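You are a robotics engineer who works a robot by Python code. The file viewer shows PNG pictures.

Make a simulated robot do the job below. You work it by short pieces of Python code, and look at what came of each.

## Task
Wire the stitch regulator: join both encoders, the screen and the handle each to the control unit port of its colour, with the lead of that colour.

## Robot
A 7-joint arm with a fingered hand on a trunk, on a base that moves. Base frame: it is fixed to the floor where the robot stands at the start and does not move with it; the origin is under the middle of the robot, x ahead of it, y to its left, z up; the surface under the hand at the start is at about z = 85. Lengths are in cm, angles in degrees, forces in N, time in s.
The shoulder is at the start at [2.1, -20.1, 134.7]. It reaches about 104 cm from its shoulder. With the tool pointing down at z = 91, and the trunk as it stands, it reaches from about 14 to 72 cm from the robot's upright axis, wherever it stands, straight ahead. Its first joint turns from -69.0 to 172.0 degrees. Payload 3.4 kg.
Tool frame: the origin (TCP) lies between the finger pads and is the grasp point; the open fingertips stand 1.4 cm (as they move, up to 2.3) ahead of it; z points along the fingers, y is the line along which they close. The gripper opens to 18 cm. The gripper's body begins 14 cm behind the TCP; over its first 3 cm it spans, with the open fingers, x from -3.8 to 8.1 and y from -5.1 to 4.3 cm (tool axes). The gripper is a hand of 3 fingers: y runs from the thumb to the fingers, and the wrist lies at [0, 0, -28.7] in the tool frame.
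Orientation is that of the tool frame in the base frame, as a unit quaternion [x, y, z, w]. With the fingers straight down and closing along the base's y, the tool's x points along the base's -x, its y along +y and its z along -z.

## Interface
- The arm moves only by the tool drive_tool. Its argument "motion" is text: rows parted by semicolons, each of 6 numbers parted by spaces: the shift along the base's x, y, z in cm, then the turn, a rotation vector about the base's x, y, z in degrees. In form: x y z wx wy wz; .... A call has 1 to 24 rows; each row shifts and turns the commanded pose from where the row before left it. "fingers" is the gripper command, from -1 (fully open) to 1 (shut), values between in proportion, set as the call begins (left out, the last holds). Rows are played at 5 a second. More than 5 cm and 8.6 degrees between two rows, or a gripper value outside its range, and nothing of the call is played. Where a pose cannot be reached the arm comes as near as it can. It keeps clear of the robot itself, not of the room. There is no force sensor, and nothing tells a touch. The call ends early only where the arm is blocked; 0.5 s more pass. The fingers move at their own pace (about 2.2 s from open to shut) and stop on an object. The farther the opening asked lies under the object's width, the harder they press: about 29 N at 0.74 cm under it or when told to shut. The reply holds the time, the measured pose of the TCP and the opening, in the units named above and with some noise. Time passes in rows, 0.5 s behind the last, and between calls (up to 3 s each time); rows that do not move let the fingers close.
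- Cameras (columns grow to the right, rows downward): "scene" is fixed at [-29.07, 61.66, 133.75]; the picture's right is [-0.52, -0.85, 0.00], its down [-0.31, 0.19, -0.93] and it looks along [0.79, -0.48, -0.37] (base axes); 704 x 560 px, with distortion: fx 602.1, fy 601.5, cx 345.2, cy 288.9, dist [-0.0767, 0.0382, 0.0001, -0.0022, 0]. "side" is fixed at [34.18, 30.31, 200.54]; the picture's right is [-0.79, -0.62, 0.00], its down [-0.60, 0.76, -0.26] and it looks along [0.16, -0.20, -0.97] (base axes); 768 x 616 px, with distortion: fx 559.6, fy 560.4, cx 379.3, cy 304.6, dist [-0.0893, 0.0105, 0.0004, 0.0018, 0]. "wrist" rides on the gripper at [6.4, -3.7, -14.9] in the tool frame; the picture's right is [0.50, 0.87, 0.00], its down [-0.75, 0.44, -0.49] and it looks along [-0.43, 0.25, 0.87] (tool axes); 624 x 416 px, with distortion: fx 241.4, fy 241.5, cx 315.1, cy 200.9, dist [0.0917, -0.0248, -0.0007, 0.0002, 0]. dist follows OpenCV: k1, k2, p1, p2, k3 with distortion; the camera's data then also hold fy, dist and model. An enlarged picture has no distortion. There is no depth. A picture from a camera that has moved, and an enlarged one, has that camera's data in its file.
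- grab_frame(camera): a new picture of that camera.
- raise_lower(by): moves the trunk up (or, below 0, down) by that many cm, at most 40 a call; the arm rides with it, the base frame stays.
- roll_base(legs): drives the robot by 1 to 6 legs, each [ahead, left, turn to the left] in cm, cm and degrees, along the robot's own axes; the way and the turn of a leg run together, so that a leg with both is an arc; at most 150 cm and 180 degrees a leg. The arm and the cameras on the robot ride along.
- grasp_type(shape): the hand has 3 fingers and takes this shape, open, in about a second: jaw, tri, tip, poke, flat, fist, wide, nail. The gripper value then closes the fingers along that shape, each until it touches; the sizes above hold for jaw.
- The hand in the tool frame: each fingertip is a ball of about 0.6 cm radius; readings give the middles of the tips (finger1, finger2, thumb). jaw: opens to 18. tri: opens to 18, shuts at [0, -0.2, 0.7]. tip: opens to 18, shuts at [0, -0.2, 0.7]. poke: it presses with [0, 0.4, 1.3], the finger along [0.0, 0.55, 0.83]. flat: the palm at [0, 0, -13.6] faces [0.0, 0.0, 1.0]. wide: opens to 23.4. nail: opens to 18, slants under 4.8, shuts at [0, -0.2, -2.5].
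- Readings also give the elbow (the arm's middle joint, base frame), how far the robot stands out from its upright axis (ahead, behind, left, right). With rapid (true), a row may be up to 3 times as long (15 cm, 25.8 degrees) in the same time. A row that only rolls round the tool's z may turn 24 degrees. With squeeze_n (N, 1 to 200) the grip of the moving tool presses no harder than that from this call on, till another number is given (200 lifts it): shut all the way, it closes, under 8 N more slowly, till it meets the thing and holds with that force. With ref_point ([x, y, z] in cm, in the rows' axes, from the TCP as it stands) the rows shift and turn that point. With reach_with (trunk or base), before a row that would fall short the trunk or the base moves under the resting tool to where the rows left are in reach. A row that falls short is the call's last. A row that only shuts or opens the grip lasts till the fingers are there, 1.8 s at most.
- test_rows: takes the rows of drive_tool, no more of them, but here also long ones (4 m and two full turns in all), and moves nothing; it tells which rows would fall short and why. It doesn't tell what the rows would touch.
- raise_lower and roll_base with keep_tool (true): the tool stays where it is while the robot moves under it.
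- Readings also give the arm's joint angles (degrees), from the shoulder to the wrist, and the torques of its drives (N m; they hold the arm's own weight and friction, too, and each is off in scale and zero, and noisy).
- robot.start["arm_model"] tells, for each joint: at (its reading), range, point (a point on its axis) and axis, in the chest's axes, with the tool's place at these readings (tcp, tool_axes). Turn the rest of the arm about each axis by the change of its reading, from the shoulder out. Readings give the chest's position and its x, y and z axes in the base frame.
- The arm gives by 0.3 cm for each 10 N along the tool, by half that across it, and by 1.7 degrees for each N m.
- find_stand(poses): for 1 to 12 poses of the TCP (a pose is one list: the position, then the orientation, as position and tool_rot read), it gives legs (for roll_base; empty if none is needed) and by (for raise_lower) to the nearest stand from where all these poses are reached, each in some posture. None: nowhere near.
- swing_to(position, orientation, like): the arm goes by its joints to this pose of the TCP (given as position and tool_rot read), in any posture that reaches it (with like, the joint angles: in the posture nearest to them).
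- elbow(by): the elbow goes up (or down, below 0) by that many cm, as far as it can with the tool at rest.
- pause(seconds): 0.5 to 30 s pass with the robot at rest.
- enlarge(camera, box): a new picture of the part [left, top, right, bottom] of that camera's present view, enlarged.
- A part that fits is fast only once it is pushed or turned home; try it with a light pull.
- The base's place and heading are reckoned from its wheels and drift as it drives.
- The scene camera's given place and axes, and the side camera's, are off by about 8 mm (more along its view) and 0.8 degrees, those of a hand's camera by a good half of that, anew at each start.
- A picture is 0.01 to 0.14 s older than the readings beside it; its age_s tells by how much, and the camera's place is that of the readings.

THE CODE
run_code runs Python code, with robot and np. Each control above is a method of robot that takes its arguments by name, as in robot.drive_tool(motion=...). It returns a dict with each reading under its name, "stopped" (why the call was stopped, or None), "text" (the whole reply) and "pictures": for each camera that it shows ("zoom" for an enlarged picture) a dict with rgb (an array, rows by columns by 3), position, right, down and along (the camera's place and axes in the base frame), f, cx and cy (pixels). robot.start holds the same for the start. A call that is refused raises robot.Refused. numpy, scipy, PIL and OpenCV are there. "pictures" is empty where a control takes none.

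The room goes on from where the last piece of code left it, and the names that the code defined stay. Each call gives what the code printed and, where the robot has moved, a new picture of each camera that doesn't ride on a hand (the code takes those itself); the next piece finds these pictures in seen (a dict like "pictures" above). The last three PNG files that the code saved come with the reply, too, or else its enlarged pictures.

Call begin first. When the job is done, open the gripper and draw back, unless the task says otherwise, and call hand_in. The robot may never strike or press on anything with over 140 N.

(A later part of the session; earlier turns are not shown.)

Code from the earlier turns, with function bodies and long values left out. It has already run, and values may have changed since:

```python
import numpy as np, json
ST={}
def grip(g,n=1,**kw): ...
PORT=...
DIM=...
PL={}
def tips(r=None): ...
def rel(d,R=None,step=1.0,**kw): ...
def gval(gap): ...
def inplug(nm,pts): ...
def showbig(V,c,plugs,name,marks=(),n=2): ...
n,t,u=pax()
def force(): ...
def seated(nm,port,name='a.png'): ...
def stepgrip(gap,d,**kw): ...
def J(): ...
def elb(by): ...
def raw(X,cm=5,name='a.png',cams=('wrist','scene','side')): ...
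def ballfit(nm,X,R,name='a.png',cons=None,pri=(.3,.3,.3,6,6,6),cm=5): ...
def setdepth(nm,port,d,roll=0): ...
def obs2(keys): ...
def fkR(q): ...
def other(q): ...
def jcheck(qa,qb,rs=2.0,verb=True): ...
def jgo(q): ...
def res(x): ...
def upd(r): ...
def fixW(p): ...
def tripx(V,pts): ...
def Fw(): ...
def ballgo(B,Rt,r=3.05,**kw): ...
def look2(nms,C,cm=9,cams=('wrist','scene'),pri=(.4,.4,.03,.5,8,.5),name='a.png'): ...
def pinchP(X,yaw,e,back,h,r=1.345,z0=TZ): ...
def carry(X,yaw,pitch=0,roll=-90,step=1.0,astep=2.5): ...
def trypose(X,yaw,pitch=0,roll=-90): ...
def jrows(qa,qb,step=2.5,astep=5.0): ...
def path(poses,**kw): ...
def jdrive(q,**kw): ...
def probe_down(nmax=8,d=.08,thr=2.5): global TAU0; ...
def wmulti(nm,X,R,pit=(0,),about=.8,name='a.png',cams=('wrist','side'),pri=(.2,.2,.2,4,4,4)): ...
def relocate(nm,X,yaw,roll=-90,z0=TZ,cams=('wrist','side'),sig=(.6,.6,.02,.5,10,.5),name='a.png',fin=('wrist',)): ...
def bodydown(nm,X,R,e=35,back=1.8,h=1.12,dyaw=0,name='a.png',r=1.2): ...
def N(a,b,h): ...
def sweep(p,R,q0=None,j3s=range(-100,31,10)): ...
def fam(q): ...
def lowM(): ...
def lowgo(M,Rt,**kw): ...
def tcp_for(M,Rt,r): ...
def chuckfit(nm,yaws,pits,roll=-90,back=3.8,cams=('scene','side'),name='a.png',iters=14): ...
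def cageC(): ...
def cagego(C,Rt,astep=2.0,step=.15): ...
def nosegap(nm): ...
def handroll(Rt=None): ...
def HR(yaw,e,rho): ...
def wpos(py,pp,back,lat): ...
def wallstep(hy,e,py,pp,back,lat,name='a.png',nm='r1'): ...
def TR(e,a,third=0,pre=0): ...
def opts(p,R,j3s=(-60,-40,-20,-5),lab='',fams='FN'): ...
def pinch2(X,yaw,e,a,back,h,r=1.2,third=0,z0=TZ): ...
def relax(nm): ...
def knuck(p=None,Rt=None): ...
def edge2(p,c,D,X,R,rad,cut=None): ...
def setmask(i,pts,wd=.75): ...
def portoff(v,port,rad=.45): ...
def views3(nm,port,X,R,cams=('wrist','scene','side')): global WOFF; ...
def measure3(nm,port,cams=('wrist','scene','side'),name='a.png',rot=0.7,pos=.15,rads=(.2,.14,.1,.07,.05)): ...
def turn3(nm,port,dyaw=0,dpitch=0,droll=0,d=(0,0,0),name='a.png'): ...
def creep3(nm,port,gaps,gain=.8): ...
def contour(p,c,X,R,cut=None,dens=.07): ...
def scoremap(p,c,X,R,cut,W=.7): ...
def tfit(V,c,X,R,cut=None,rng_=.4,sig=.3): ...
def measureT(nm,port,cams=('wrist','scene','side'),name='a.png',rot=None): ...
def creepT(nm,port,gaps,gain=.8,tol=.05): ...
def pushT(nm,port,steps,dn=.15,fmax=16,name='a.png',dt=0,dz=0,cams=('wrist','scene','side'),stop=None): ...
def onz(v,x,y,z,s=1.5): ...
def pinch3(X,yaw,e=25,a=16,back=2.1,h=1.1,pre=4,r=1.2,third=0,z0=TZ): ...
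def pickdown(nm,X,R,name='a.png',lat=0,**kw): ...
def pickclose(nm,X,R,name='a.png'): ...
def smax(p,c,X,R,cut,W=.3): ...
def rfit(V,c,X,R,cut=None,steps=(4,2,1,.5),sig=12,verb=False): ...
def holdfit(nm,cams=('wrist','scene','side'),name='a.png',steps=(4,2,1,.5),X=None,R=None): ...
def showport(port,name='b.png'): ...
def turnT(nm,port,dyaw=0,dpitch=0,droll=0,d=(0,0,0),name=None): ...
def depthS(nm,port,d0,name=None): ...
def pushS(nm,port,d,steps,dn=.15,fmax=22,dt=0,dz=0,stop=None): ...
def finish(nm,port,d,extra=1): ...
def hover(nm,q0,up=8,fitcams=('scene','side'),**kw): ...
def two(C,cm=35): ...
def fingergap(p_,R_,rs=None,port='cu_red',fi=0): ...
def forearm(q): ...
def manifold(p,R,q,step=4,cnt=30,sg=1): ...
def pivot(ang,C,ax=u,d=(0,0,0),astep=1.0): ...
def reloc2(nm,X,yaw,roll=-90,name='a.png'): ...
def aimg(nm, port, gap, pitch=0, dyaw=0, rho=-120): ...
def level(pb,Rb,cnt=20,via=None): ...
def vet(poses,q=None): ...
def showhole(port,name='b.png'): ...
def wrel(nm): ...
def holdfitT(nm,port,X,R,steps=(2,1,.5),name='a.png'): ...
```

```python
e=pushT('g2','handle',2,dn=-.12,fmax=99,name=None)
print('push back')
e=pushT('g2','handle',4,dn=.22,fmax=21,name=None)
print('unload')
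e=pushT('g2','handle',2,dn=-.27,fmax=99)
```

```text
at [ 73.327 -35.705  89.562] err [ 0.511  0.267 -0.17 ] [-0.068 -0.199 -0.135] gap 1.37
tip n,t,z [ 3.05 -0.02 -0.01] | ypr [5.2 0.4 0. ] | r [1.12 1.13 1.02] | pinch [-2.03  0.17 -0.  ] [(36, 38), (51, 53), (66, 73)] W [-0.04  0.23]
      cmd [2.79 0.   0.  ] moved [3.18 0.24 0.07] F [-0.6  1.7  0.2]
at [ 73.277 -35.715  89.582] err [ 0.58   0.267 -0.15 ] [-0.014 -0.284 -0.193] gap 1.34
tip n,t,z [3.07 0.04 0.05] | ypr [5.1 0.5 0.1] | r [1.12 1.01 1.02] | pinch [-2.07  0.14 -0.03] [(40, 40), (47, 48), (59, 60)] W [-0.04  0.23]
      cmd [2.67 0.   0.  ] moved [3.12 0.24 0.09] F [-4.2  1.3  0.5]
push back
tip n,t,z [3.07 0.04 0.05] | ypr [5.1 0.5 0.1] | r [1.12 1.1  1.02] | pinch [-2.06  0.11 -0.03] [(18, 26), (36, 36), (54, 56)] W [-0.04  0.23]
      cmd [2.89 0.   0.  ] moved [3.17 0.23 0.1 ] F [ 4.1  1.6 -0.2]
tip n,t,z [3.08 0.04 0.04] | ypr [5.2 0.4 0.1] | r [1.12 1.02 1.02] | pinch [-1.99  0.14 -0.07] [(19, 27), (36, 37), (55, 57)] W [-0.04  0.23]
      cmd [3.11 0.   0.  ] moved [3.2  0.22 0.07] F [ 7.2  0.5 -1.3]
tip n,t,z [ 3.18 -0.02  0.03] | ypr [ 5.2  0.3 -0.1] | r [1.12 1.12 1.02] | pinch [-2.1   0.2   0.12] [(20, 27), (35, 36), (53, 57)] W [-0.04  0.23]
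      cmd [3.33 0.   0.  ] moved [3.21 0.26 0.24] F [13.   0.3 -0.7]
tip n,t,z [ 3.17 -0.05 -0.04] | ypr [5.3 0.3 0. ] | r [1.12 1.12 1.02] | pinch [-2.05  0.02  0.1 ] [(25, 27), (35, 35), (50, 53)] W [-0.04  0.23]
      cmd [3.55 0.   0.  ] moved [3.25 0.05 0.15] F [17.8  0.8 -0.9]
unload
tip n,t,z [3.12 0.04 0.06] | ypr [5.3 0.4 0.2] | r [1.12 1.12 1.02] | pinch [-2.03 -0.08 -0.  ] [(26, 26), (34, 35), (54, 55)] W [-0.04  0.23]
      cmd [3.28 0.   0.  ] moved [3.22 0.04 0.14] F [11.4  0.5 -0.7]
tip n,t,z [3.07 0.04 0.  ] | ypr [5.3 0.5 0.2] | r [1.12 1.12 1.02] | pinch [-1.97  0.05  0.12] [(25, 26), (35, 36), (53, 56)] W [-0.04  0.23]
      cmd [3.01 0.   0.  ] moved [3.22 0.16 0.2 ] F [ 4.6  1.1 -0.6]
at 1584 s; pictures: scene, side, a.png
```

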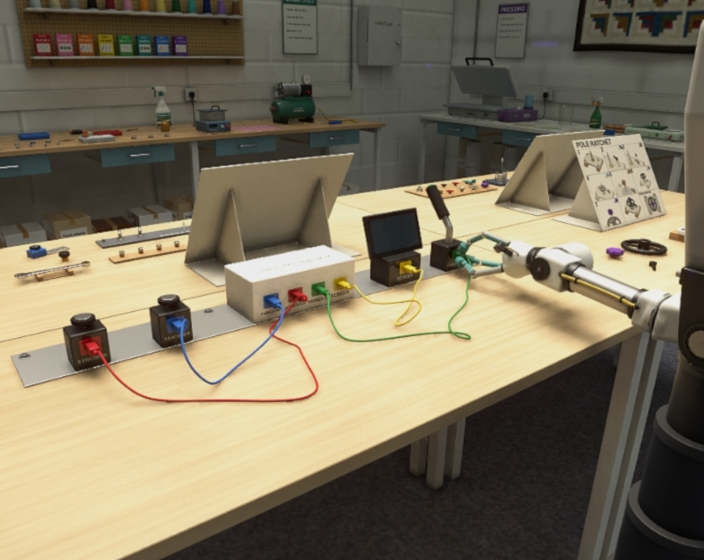

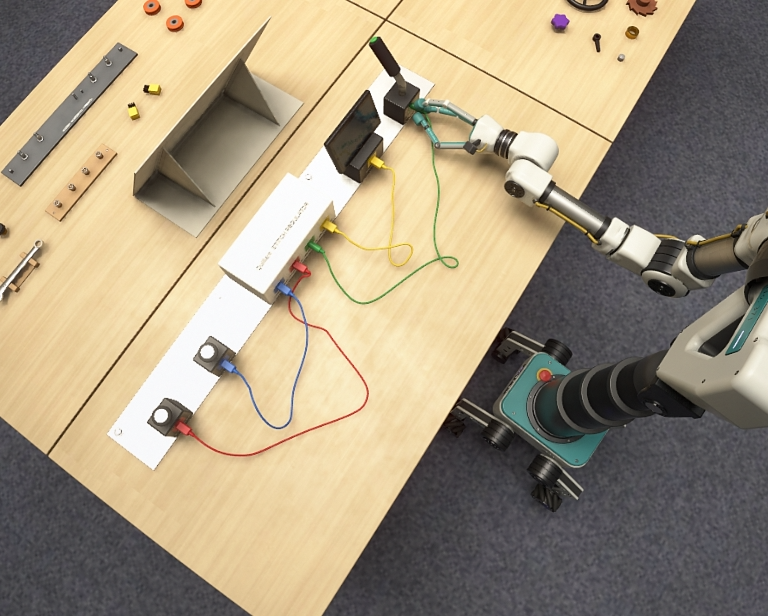

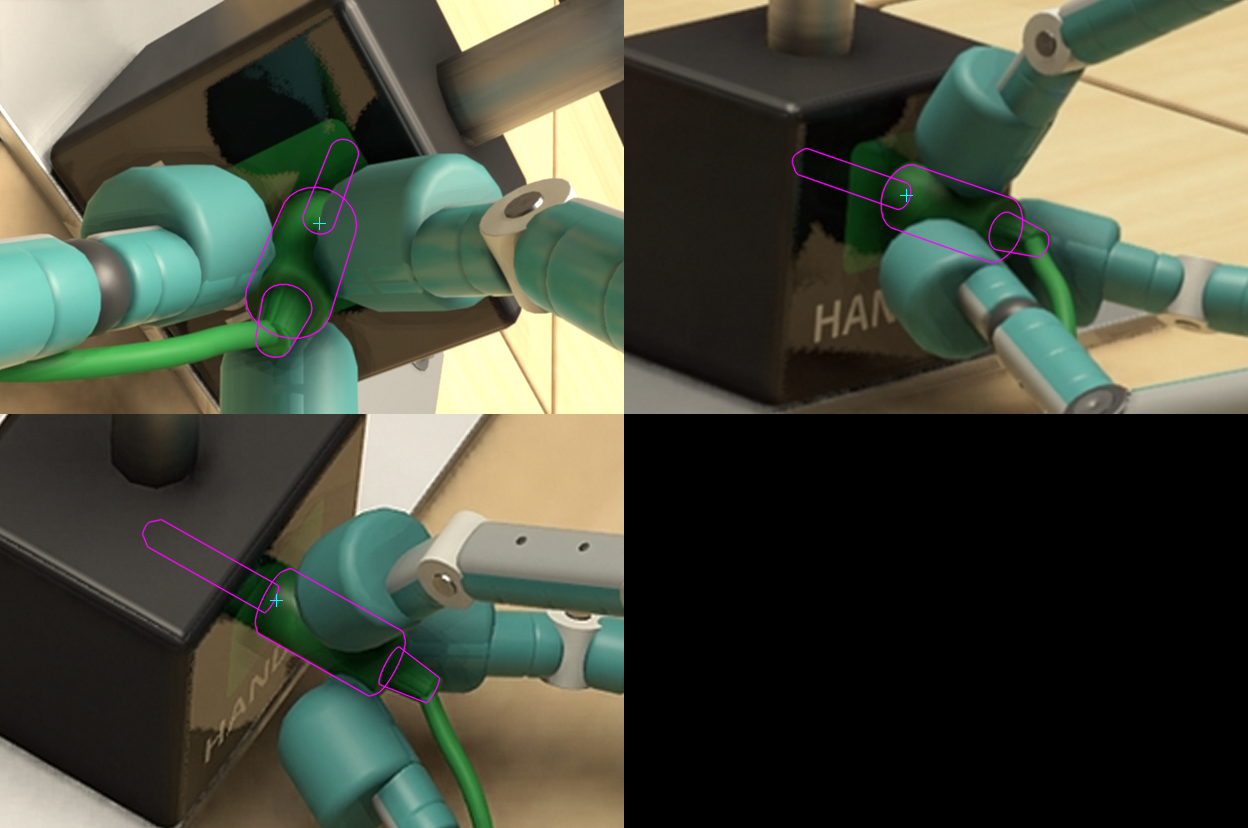

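```python
stepgrip(2.2,-n*.05,squeeze_n=10); grip(gval(2.2),3); rel(-n*.8,step=.2); grip(gval(2.6),3); print(force()); print(depthS('g2','handle',2.95,name='a.png')); print(inplug('g2',tips()).round(2))
```

```text
r [1.69 1.72 1.68] s [ 0.01 -0.1  -0.04] z [0.75 0.65 0.76] gap 2.17 [ 3.5 -1.   0.2]
    balls n,t,z [[-1.48, -42.01, -3.22], [-2.1, -43.53, -5.61], [-2.03, -40.55, -5.72]]
gap 2.1 tips [[1.46, 0.86, 0.75], [-1.44, 0.95, 0.65], [-0.04, -1.68, 0.76]] pos [np.float64(73.32730188292567), np.float64(-35.755026268502085), np.float64(89.65218419034484)]
gap 2.46 tips [[1.7, 0.99, 0.68], [-1.7, 1.09, 0.79], [-0.02, -1.91, 0.84]] pos [np.float64(72.32730188292567), np.float64(-35.79502626850209), np.float64(89.75218419034485)]
[ 5.1 -0.8 -0.9]
(np.float64(2.99), np.float64(0.02))
[[-2.51  0.15  2.  ]
 [-2.99 -1.63 -0.87]
 [-2.97  1.81 -0.9 ]]
at 1588 s; pictures: scene, side, a.png
```

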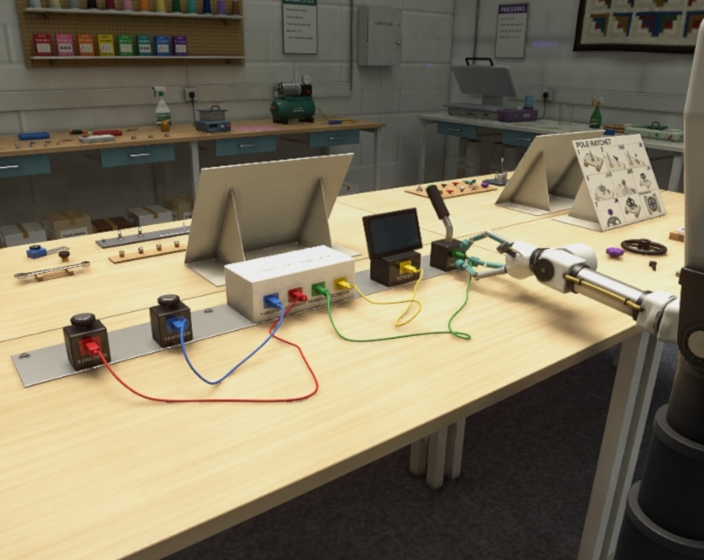

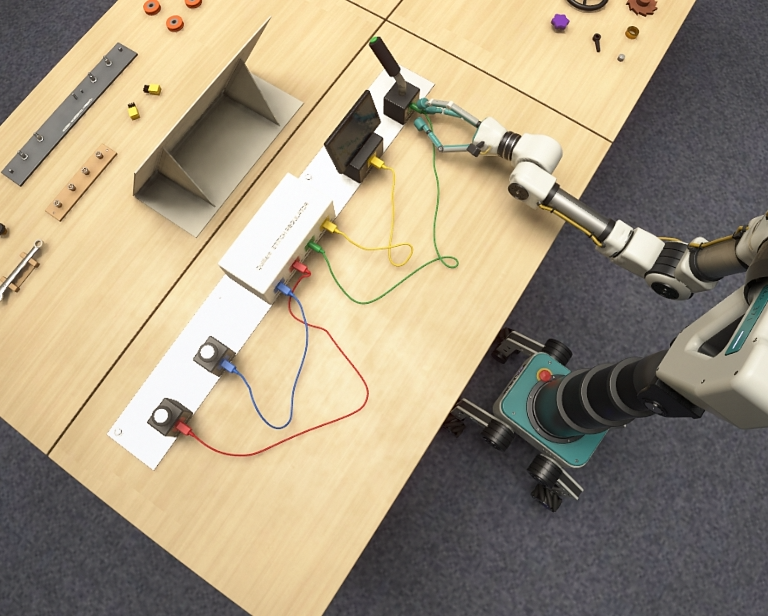

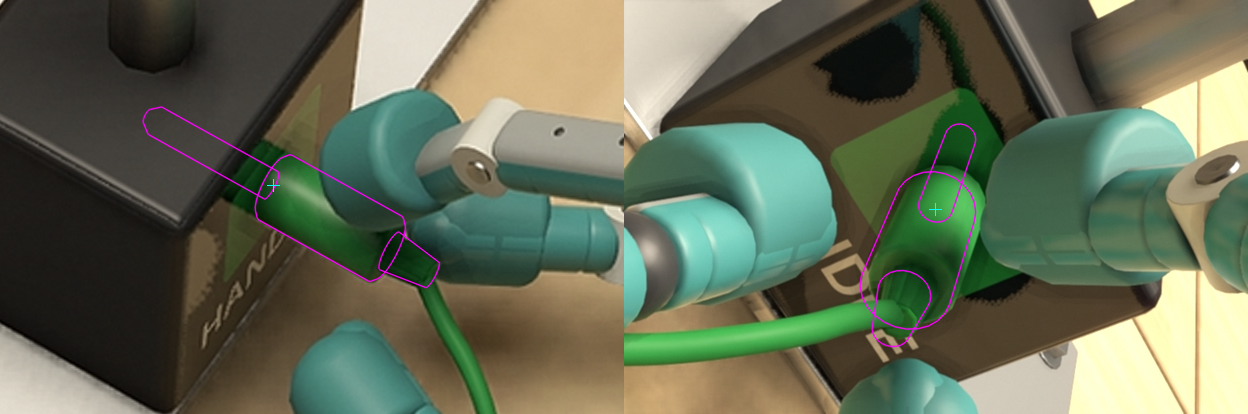

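```python
rel(-n*.8+u*1.5,step=.4); rel(-n*2+u*3,step=.8); rel(-n*4+u*8,step=1.5); print(ST['p'].round(1), J()); seated('g2','handle')
```

```text
[ 65.5 -36.4 102.4] [ -3.2   7.6  -3.9 119.1   4.5 -37.4  63.3]
at 1593 s; pictures: scene, side, a.png
```

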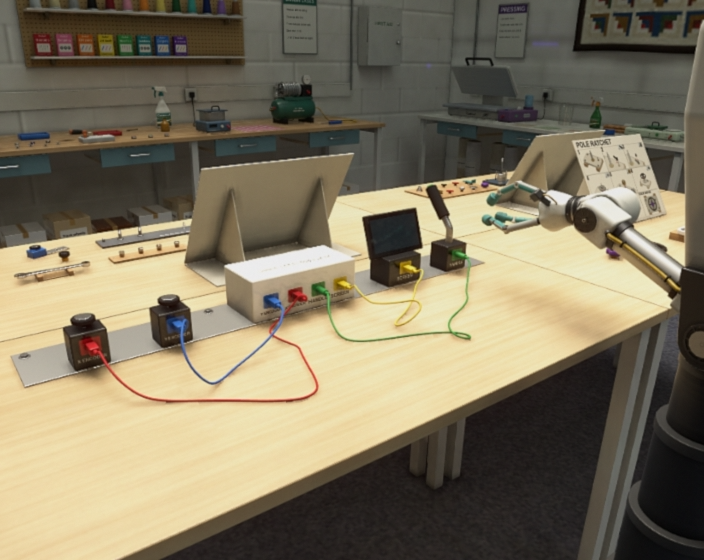

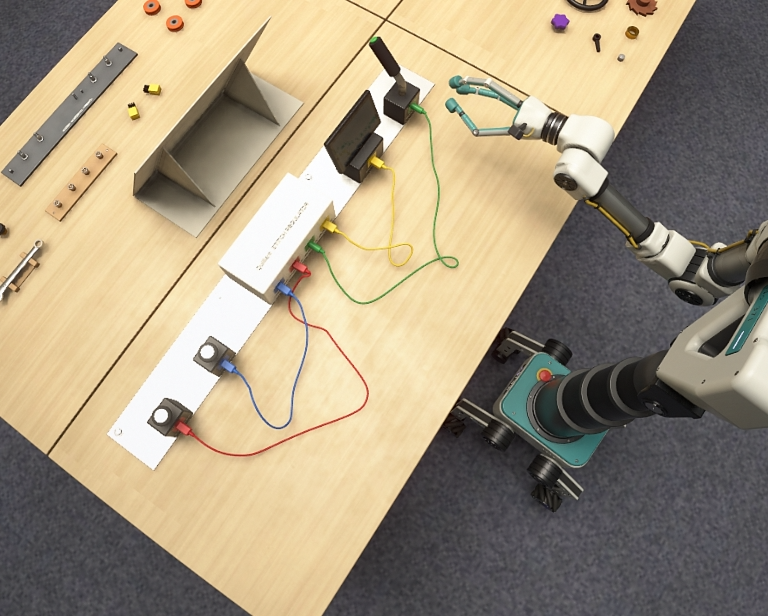

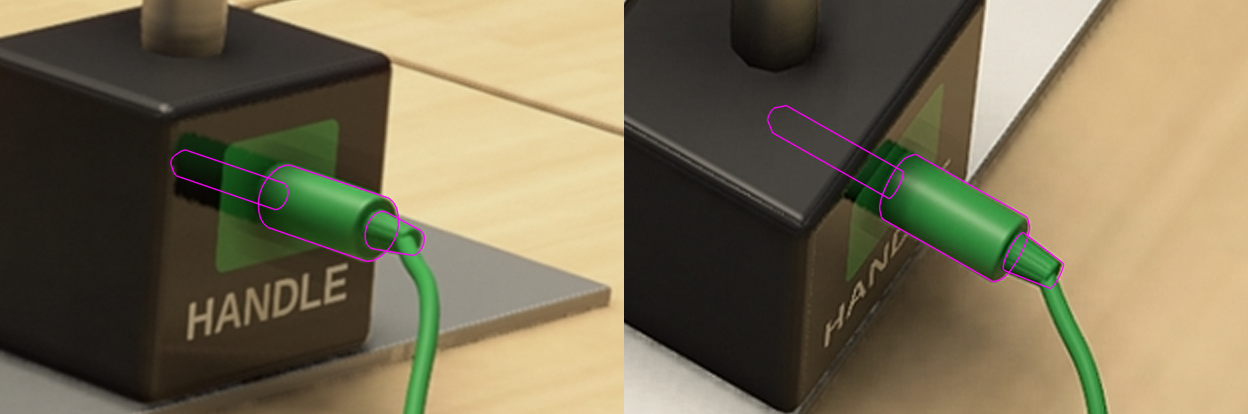

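```python
rel(-n*3+u*10,step=2); grip(-1,6,squeeze_n=200); robot.pause(seconds=3)
print({c:DIM[c]['S'] for c in DIM})
from PIL import Image
pairs=[('y1','screen'),('y2','cu_yel'),('r1','cu_red'),('r2','encX'),('b1','cu_blue'),('b2','encY'),('g1','cu_green'),('g2','handle')]
tiles=[]
for nm,port in pairs:
    print(nm,port,'full',DIM[nm[0]]['S'],'depth',depthS(nm,port,DIM[nm[0]]['S']))
    seated(nm,port,name='tmp_%s.jpg'%nm); tiles.append(np.array(Image.open('tmp_%s.jpg'%nm).convert('RGB')))
Image.fromarray(np.vstack(tiles[:3])).save('a.png'); Image.fromarray(np.vstack(tiles[3:6])).save('b.png'); Image.fromarray(np.vstack(tiles[6:])).save('c.png')
```

```text
gap 18.04 tips [[8.37, 4.85, 0.71], [-8.36, 4.87, 0.77], [0.06, -9.56, 0.62]] pos [np.float64(62.557301882925664), np.float64(-36.51502626850209), np.float64(112.40218419034484)]
{'y': 0.95, 'b': 1.32, 'g': 2.95, 'r': 1.32}
y1 screen full 0.95 depth (np.float64(0.85), np.float64(0.05))
y2 cu_yel full 0.95 depth (np.float64(0.89), np.float64(-0.0))
r1 cu_red full 1.32 depth (np.float64(1.24), np.float64(-0.08))
r2 encX full 1.32 depth (np.float64(1.24), np.float64(-0.0))
b1 cu_blue full 1.32 depth (np.float64(1.22), np.float64(0.07))
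b2 encY full 1.32 depth (np.float64(1.26), np.float64(0.02))
g1 cu_green full 2.95 depth (np.float64(2.95), np.float64(-0.0))
g2 handle full 2.95 depth (np.float64(2.99), np.float64(0.02))
at 1601 s; pictures: scene, side, a.png, b.png, c.png
```

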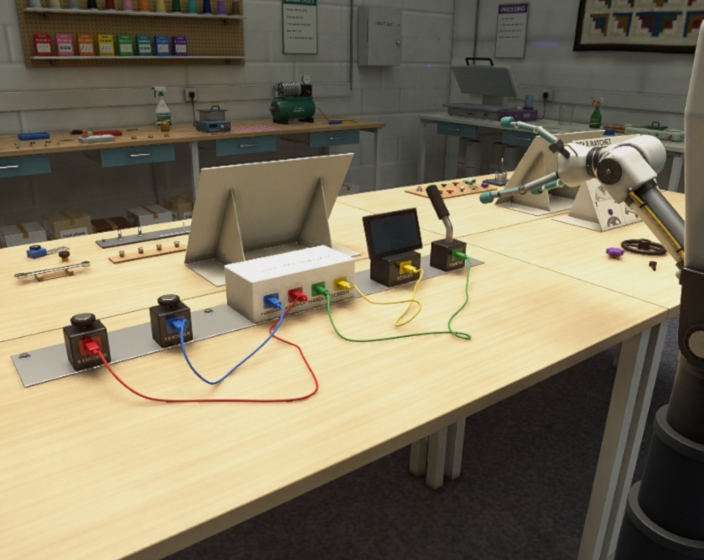

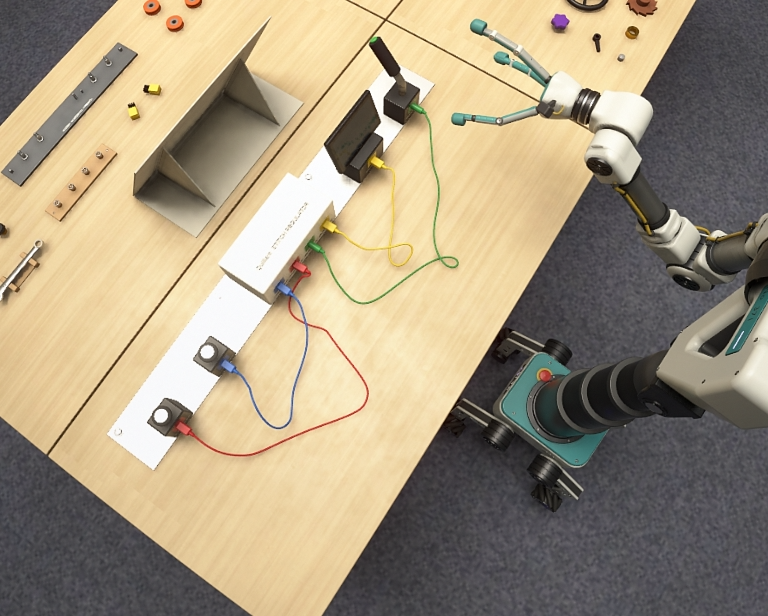

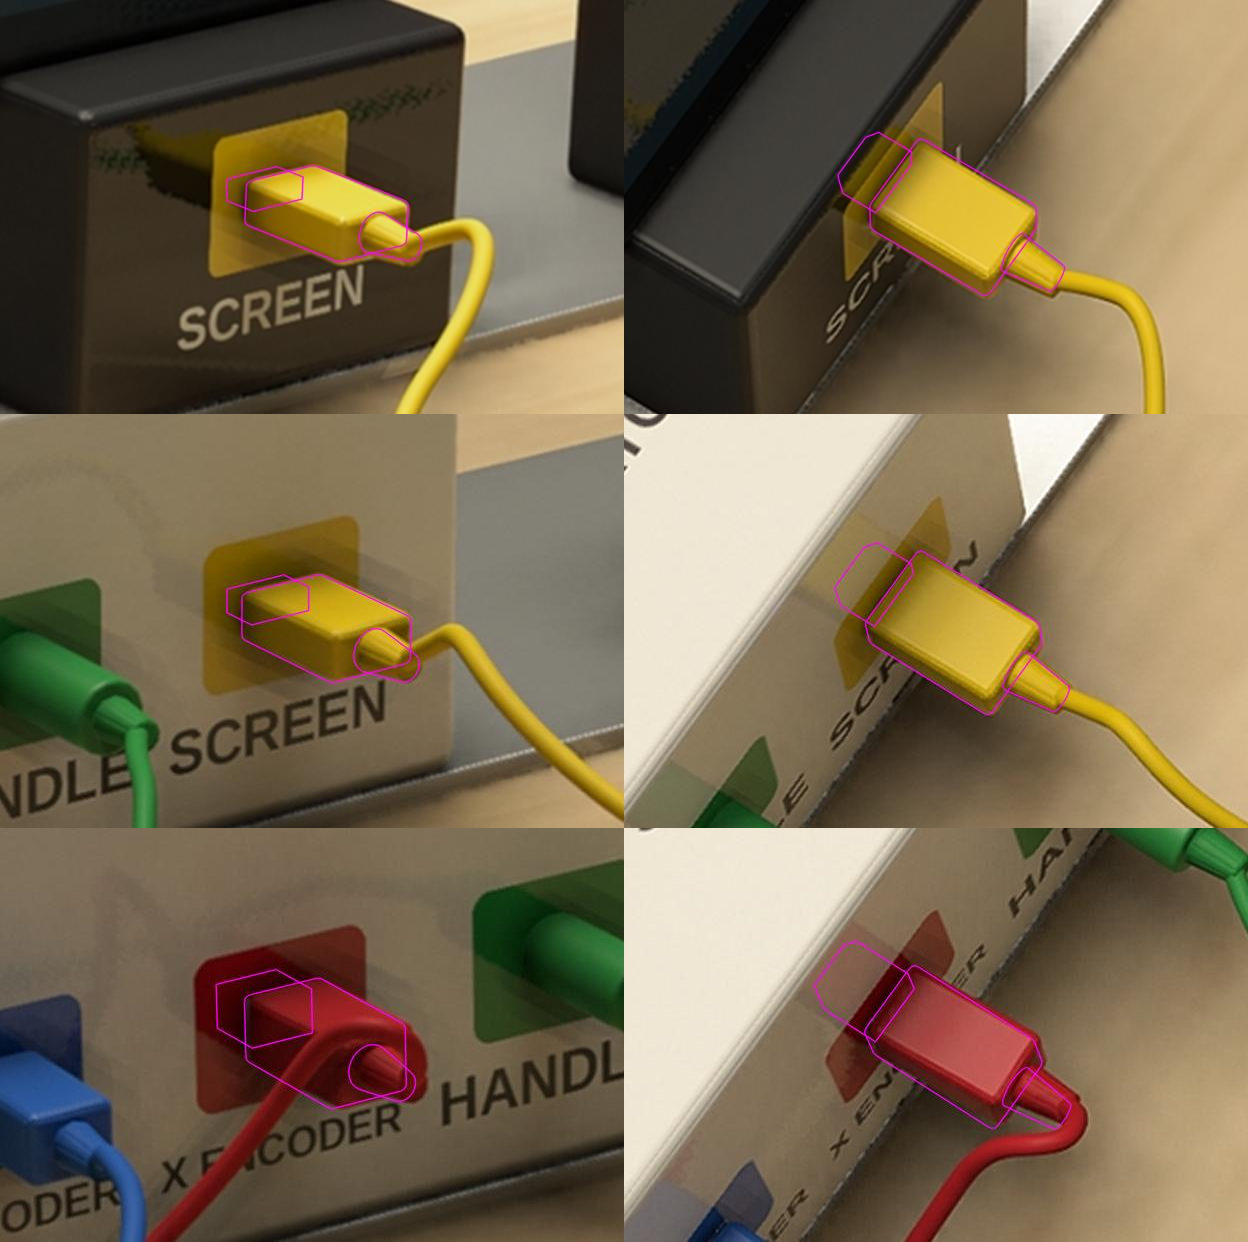

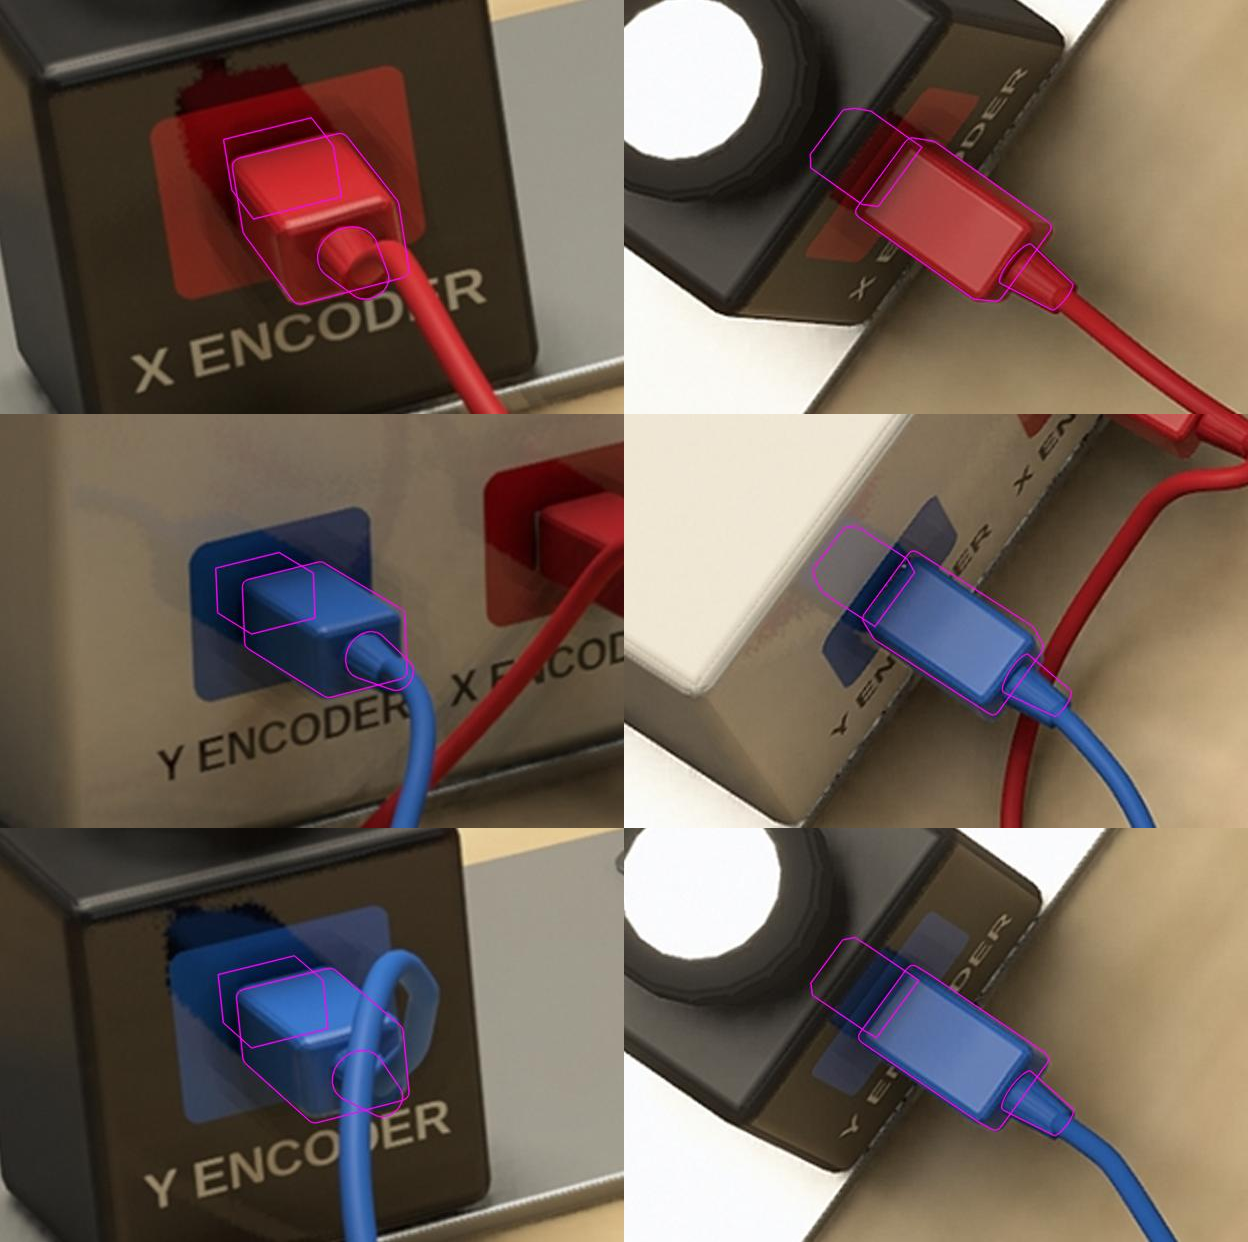

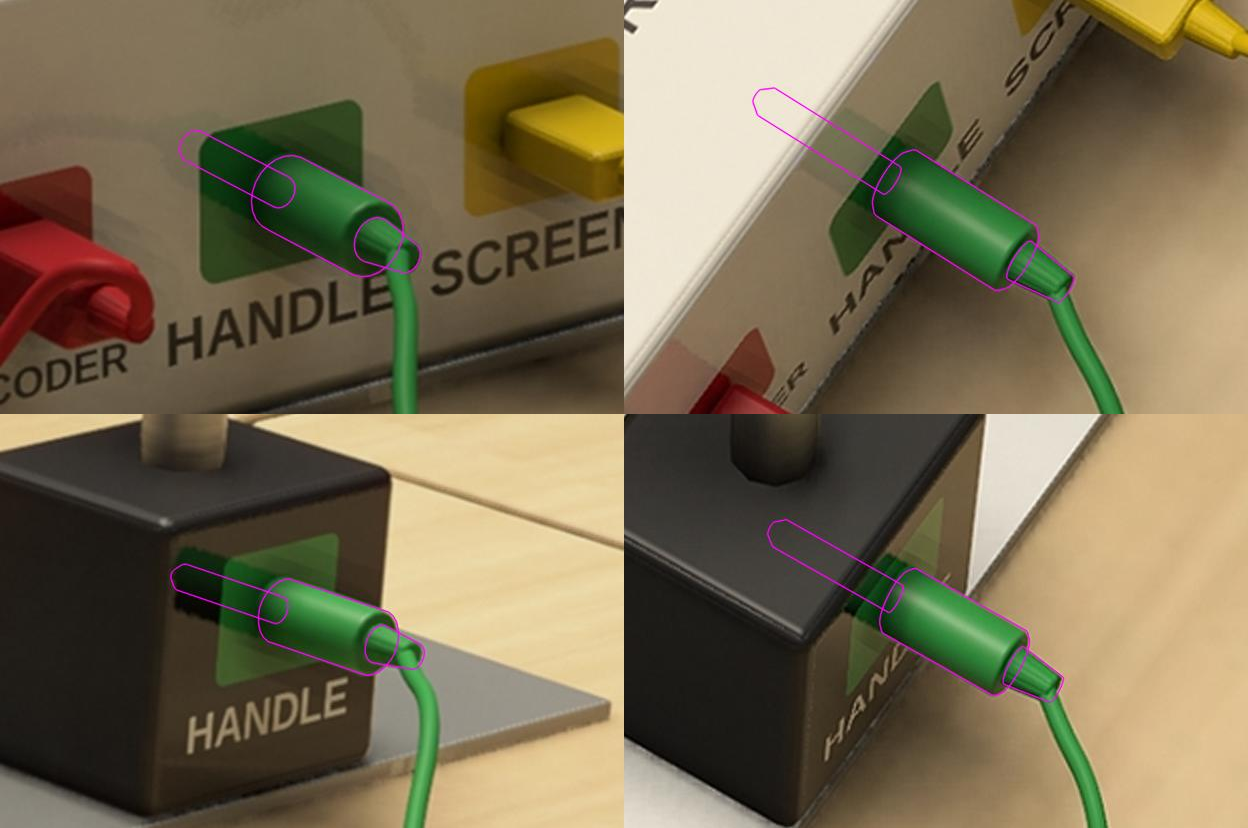

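```python
P0=robot.start['pictures']
out=[]
for cam in ('scene','side'):
    a=P0[cam]['rgb']; b=robot.grab_frame(camera=cam)['pictures'][cam]['rgb']
    Image.fromarray(np.hstack([a,b])).save('a.png' if cam=='scene' else 'b.png')
    d=np.abs(a.astype(int)-b.astype(int)).max(2); out.append(np.clip(d*3,0,255).astype(np.uint8))
H=max(o.shape[0] for o in out)
Image.fromarray(np.hstack([np.pad(o,((0,H-o.shape[0]),(0,0))) for o in out])).save('c.png')
```

```text
at 1601 s; pictures: a.png, b.png, c.png
```

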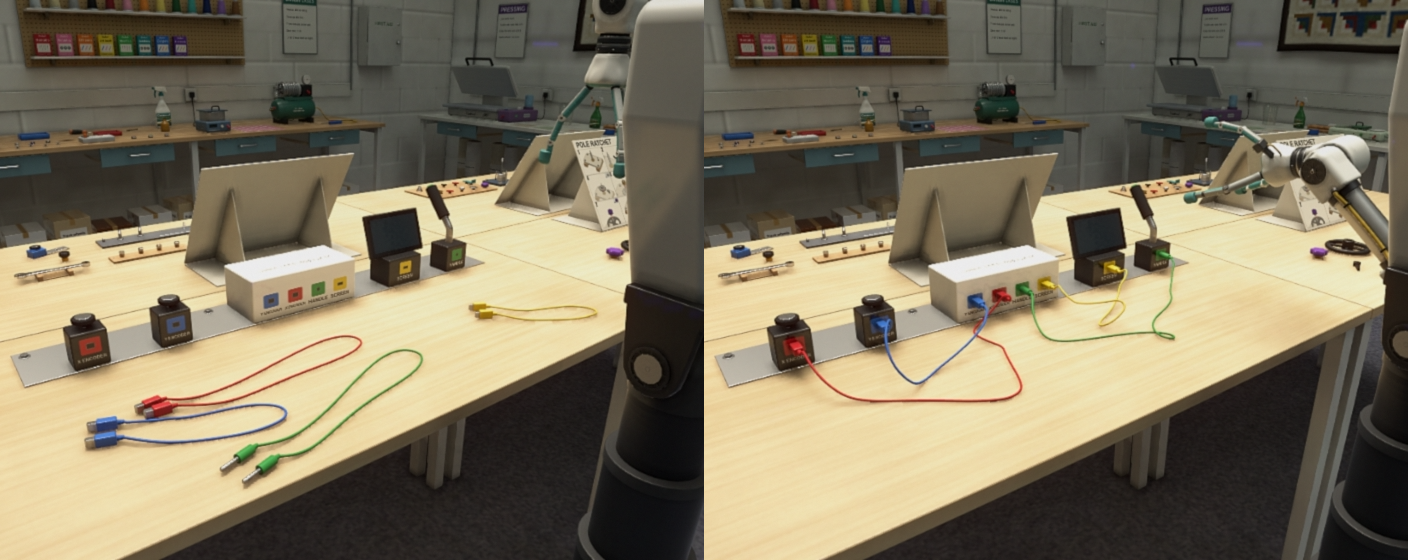

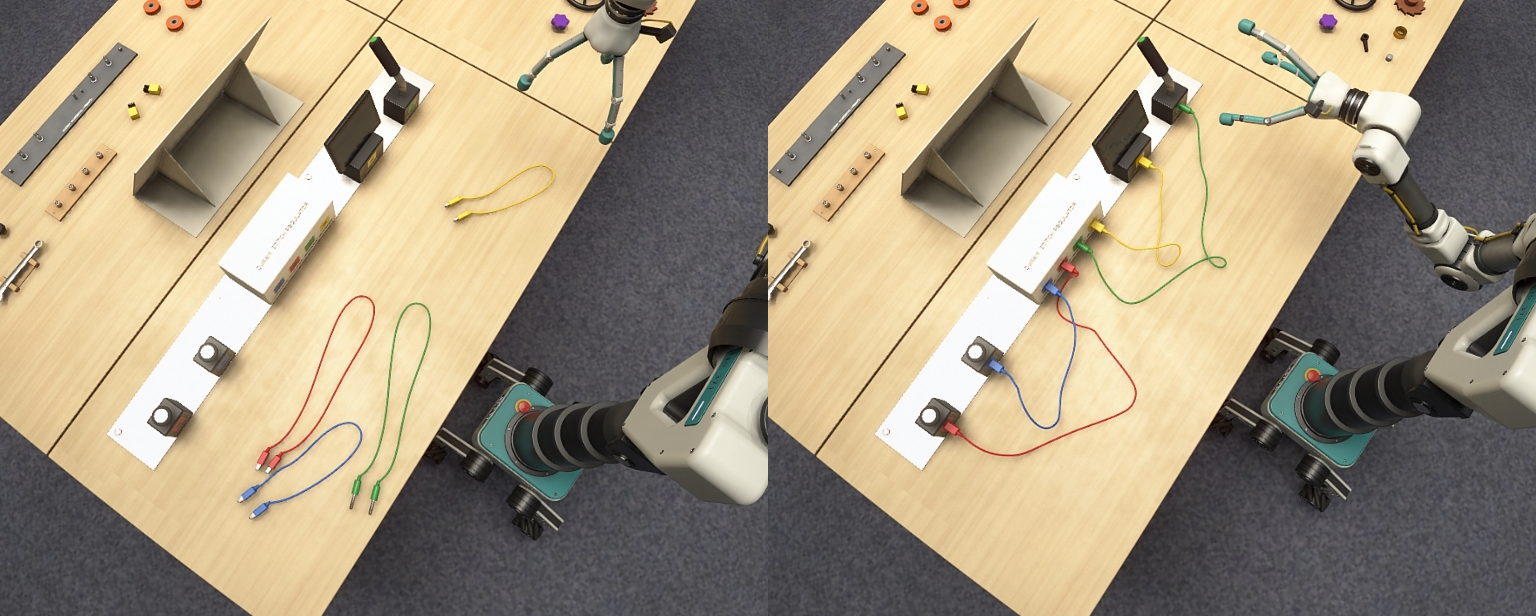

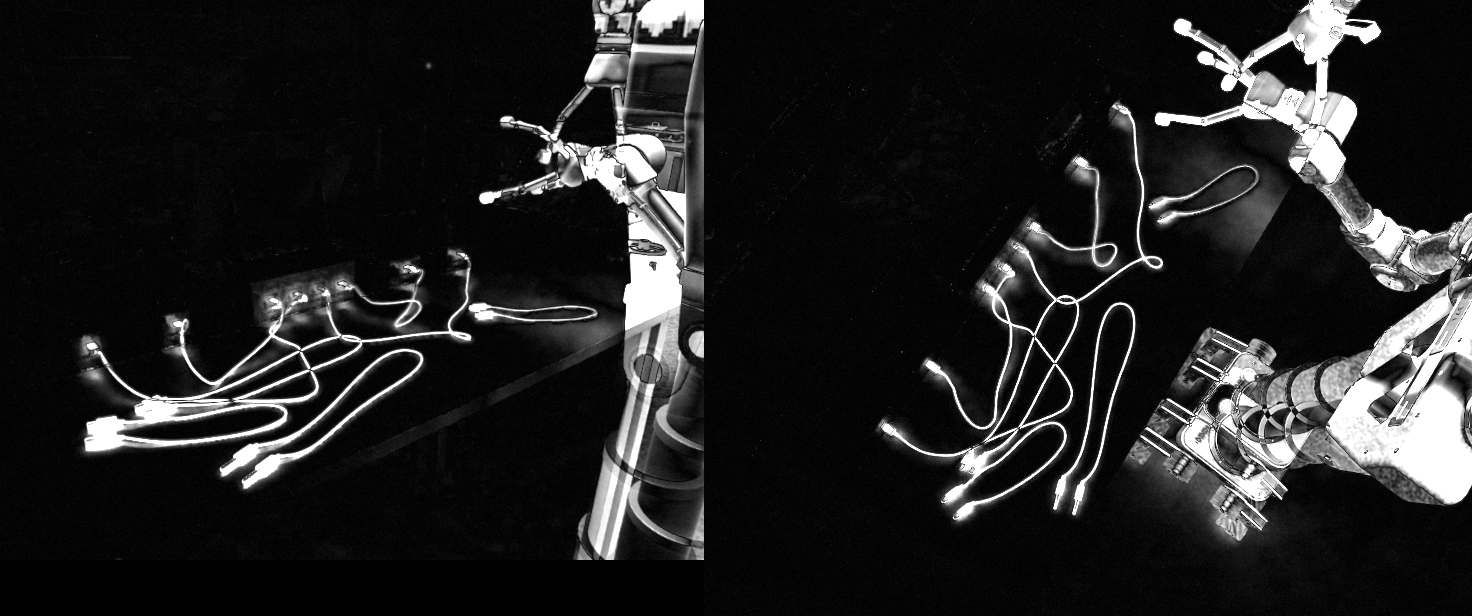

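```python
r=robot.raise_lower(by=10); print(r['stopped'], r['position'], r['finger_gap']); robot.pause(seconds=10)
for nm,port in pairs: print(nm,port,DIM[nm[0]]['S'],depthS(nm,port,DIM[nm[0]]['S'])[0])
two((PORT['cu_red']+PORT['cu_green'])/2-n*2,22)
```

```text
None [62.0, -37.02, 121.16] 18.04
y1 screen 0.95 0.85
y2 cu_yel 0.95 0.89
r1 cu_red 1.32 1.24
r2 encX 1.32 1.24
b1 cu_blue 1.32 1.22
b2 encY 1.32 1.26
g1 cu_green 2.95 2.95
g2 handle 2.95 2.99
at 1612 s; pictures: scene, side, a.png
```

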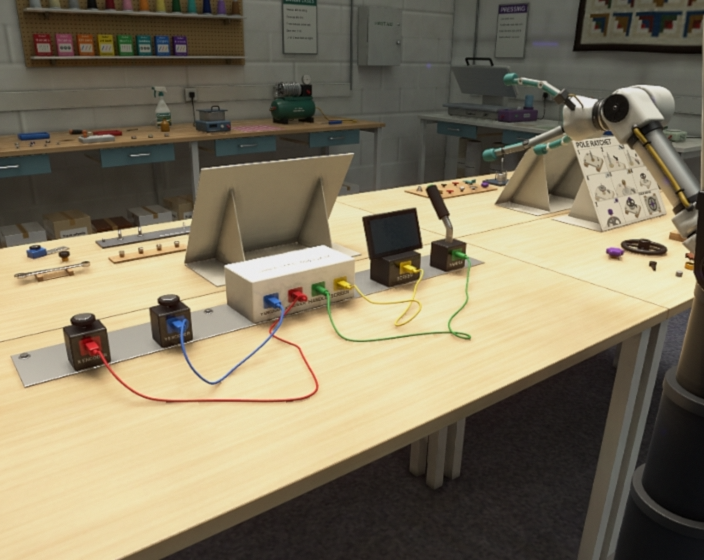

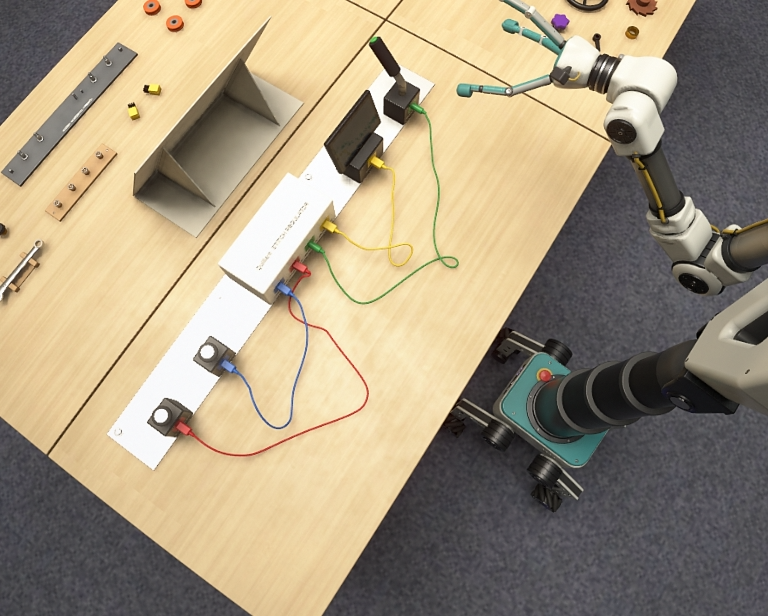

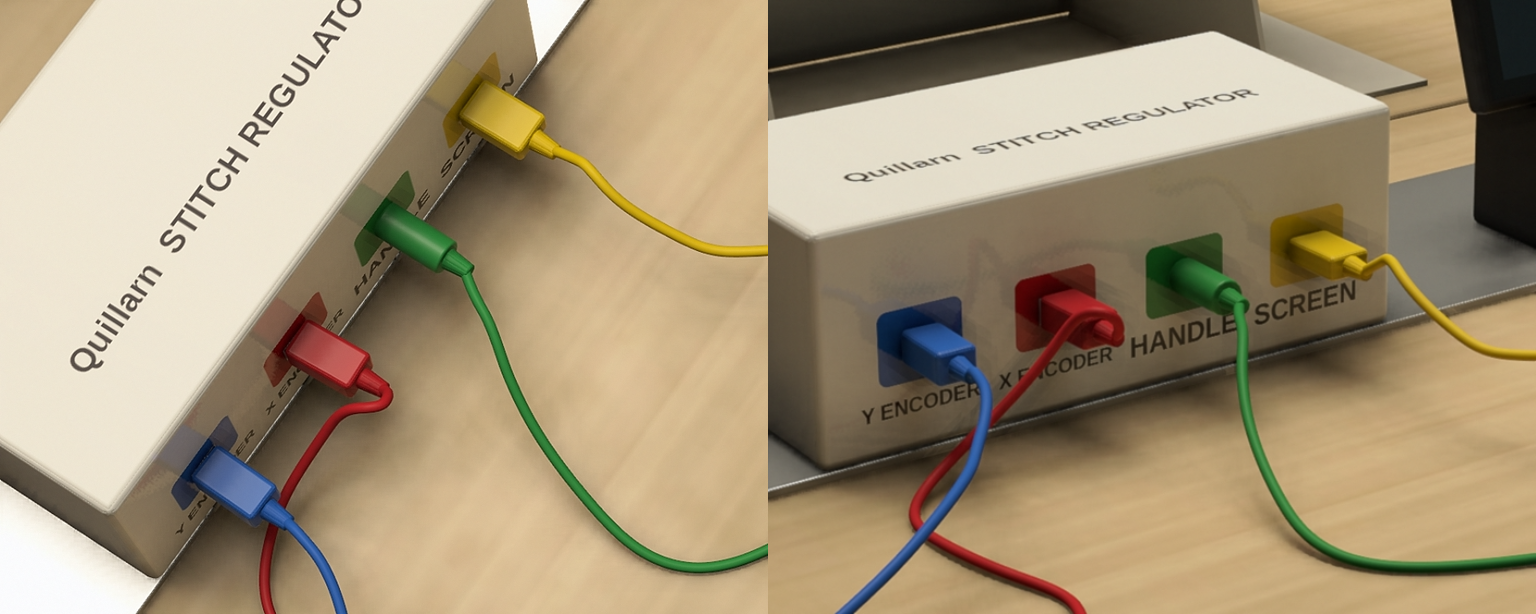

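Request:
hand_in()

```text
Handed in.
```

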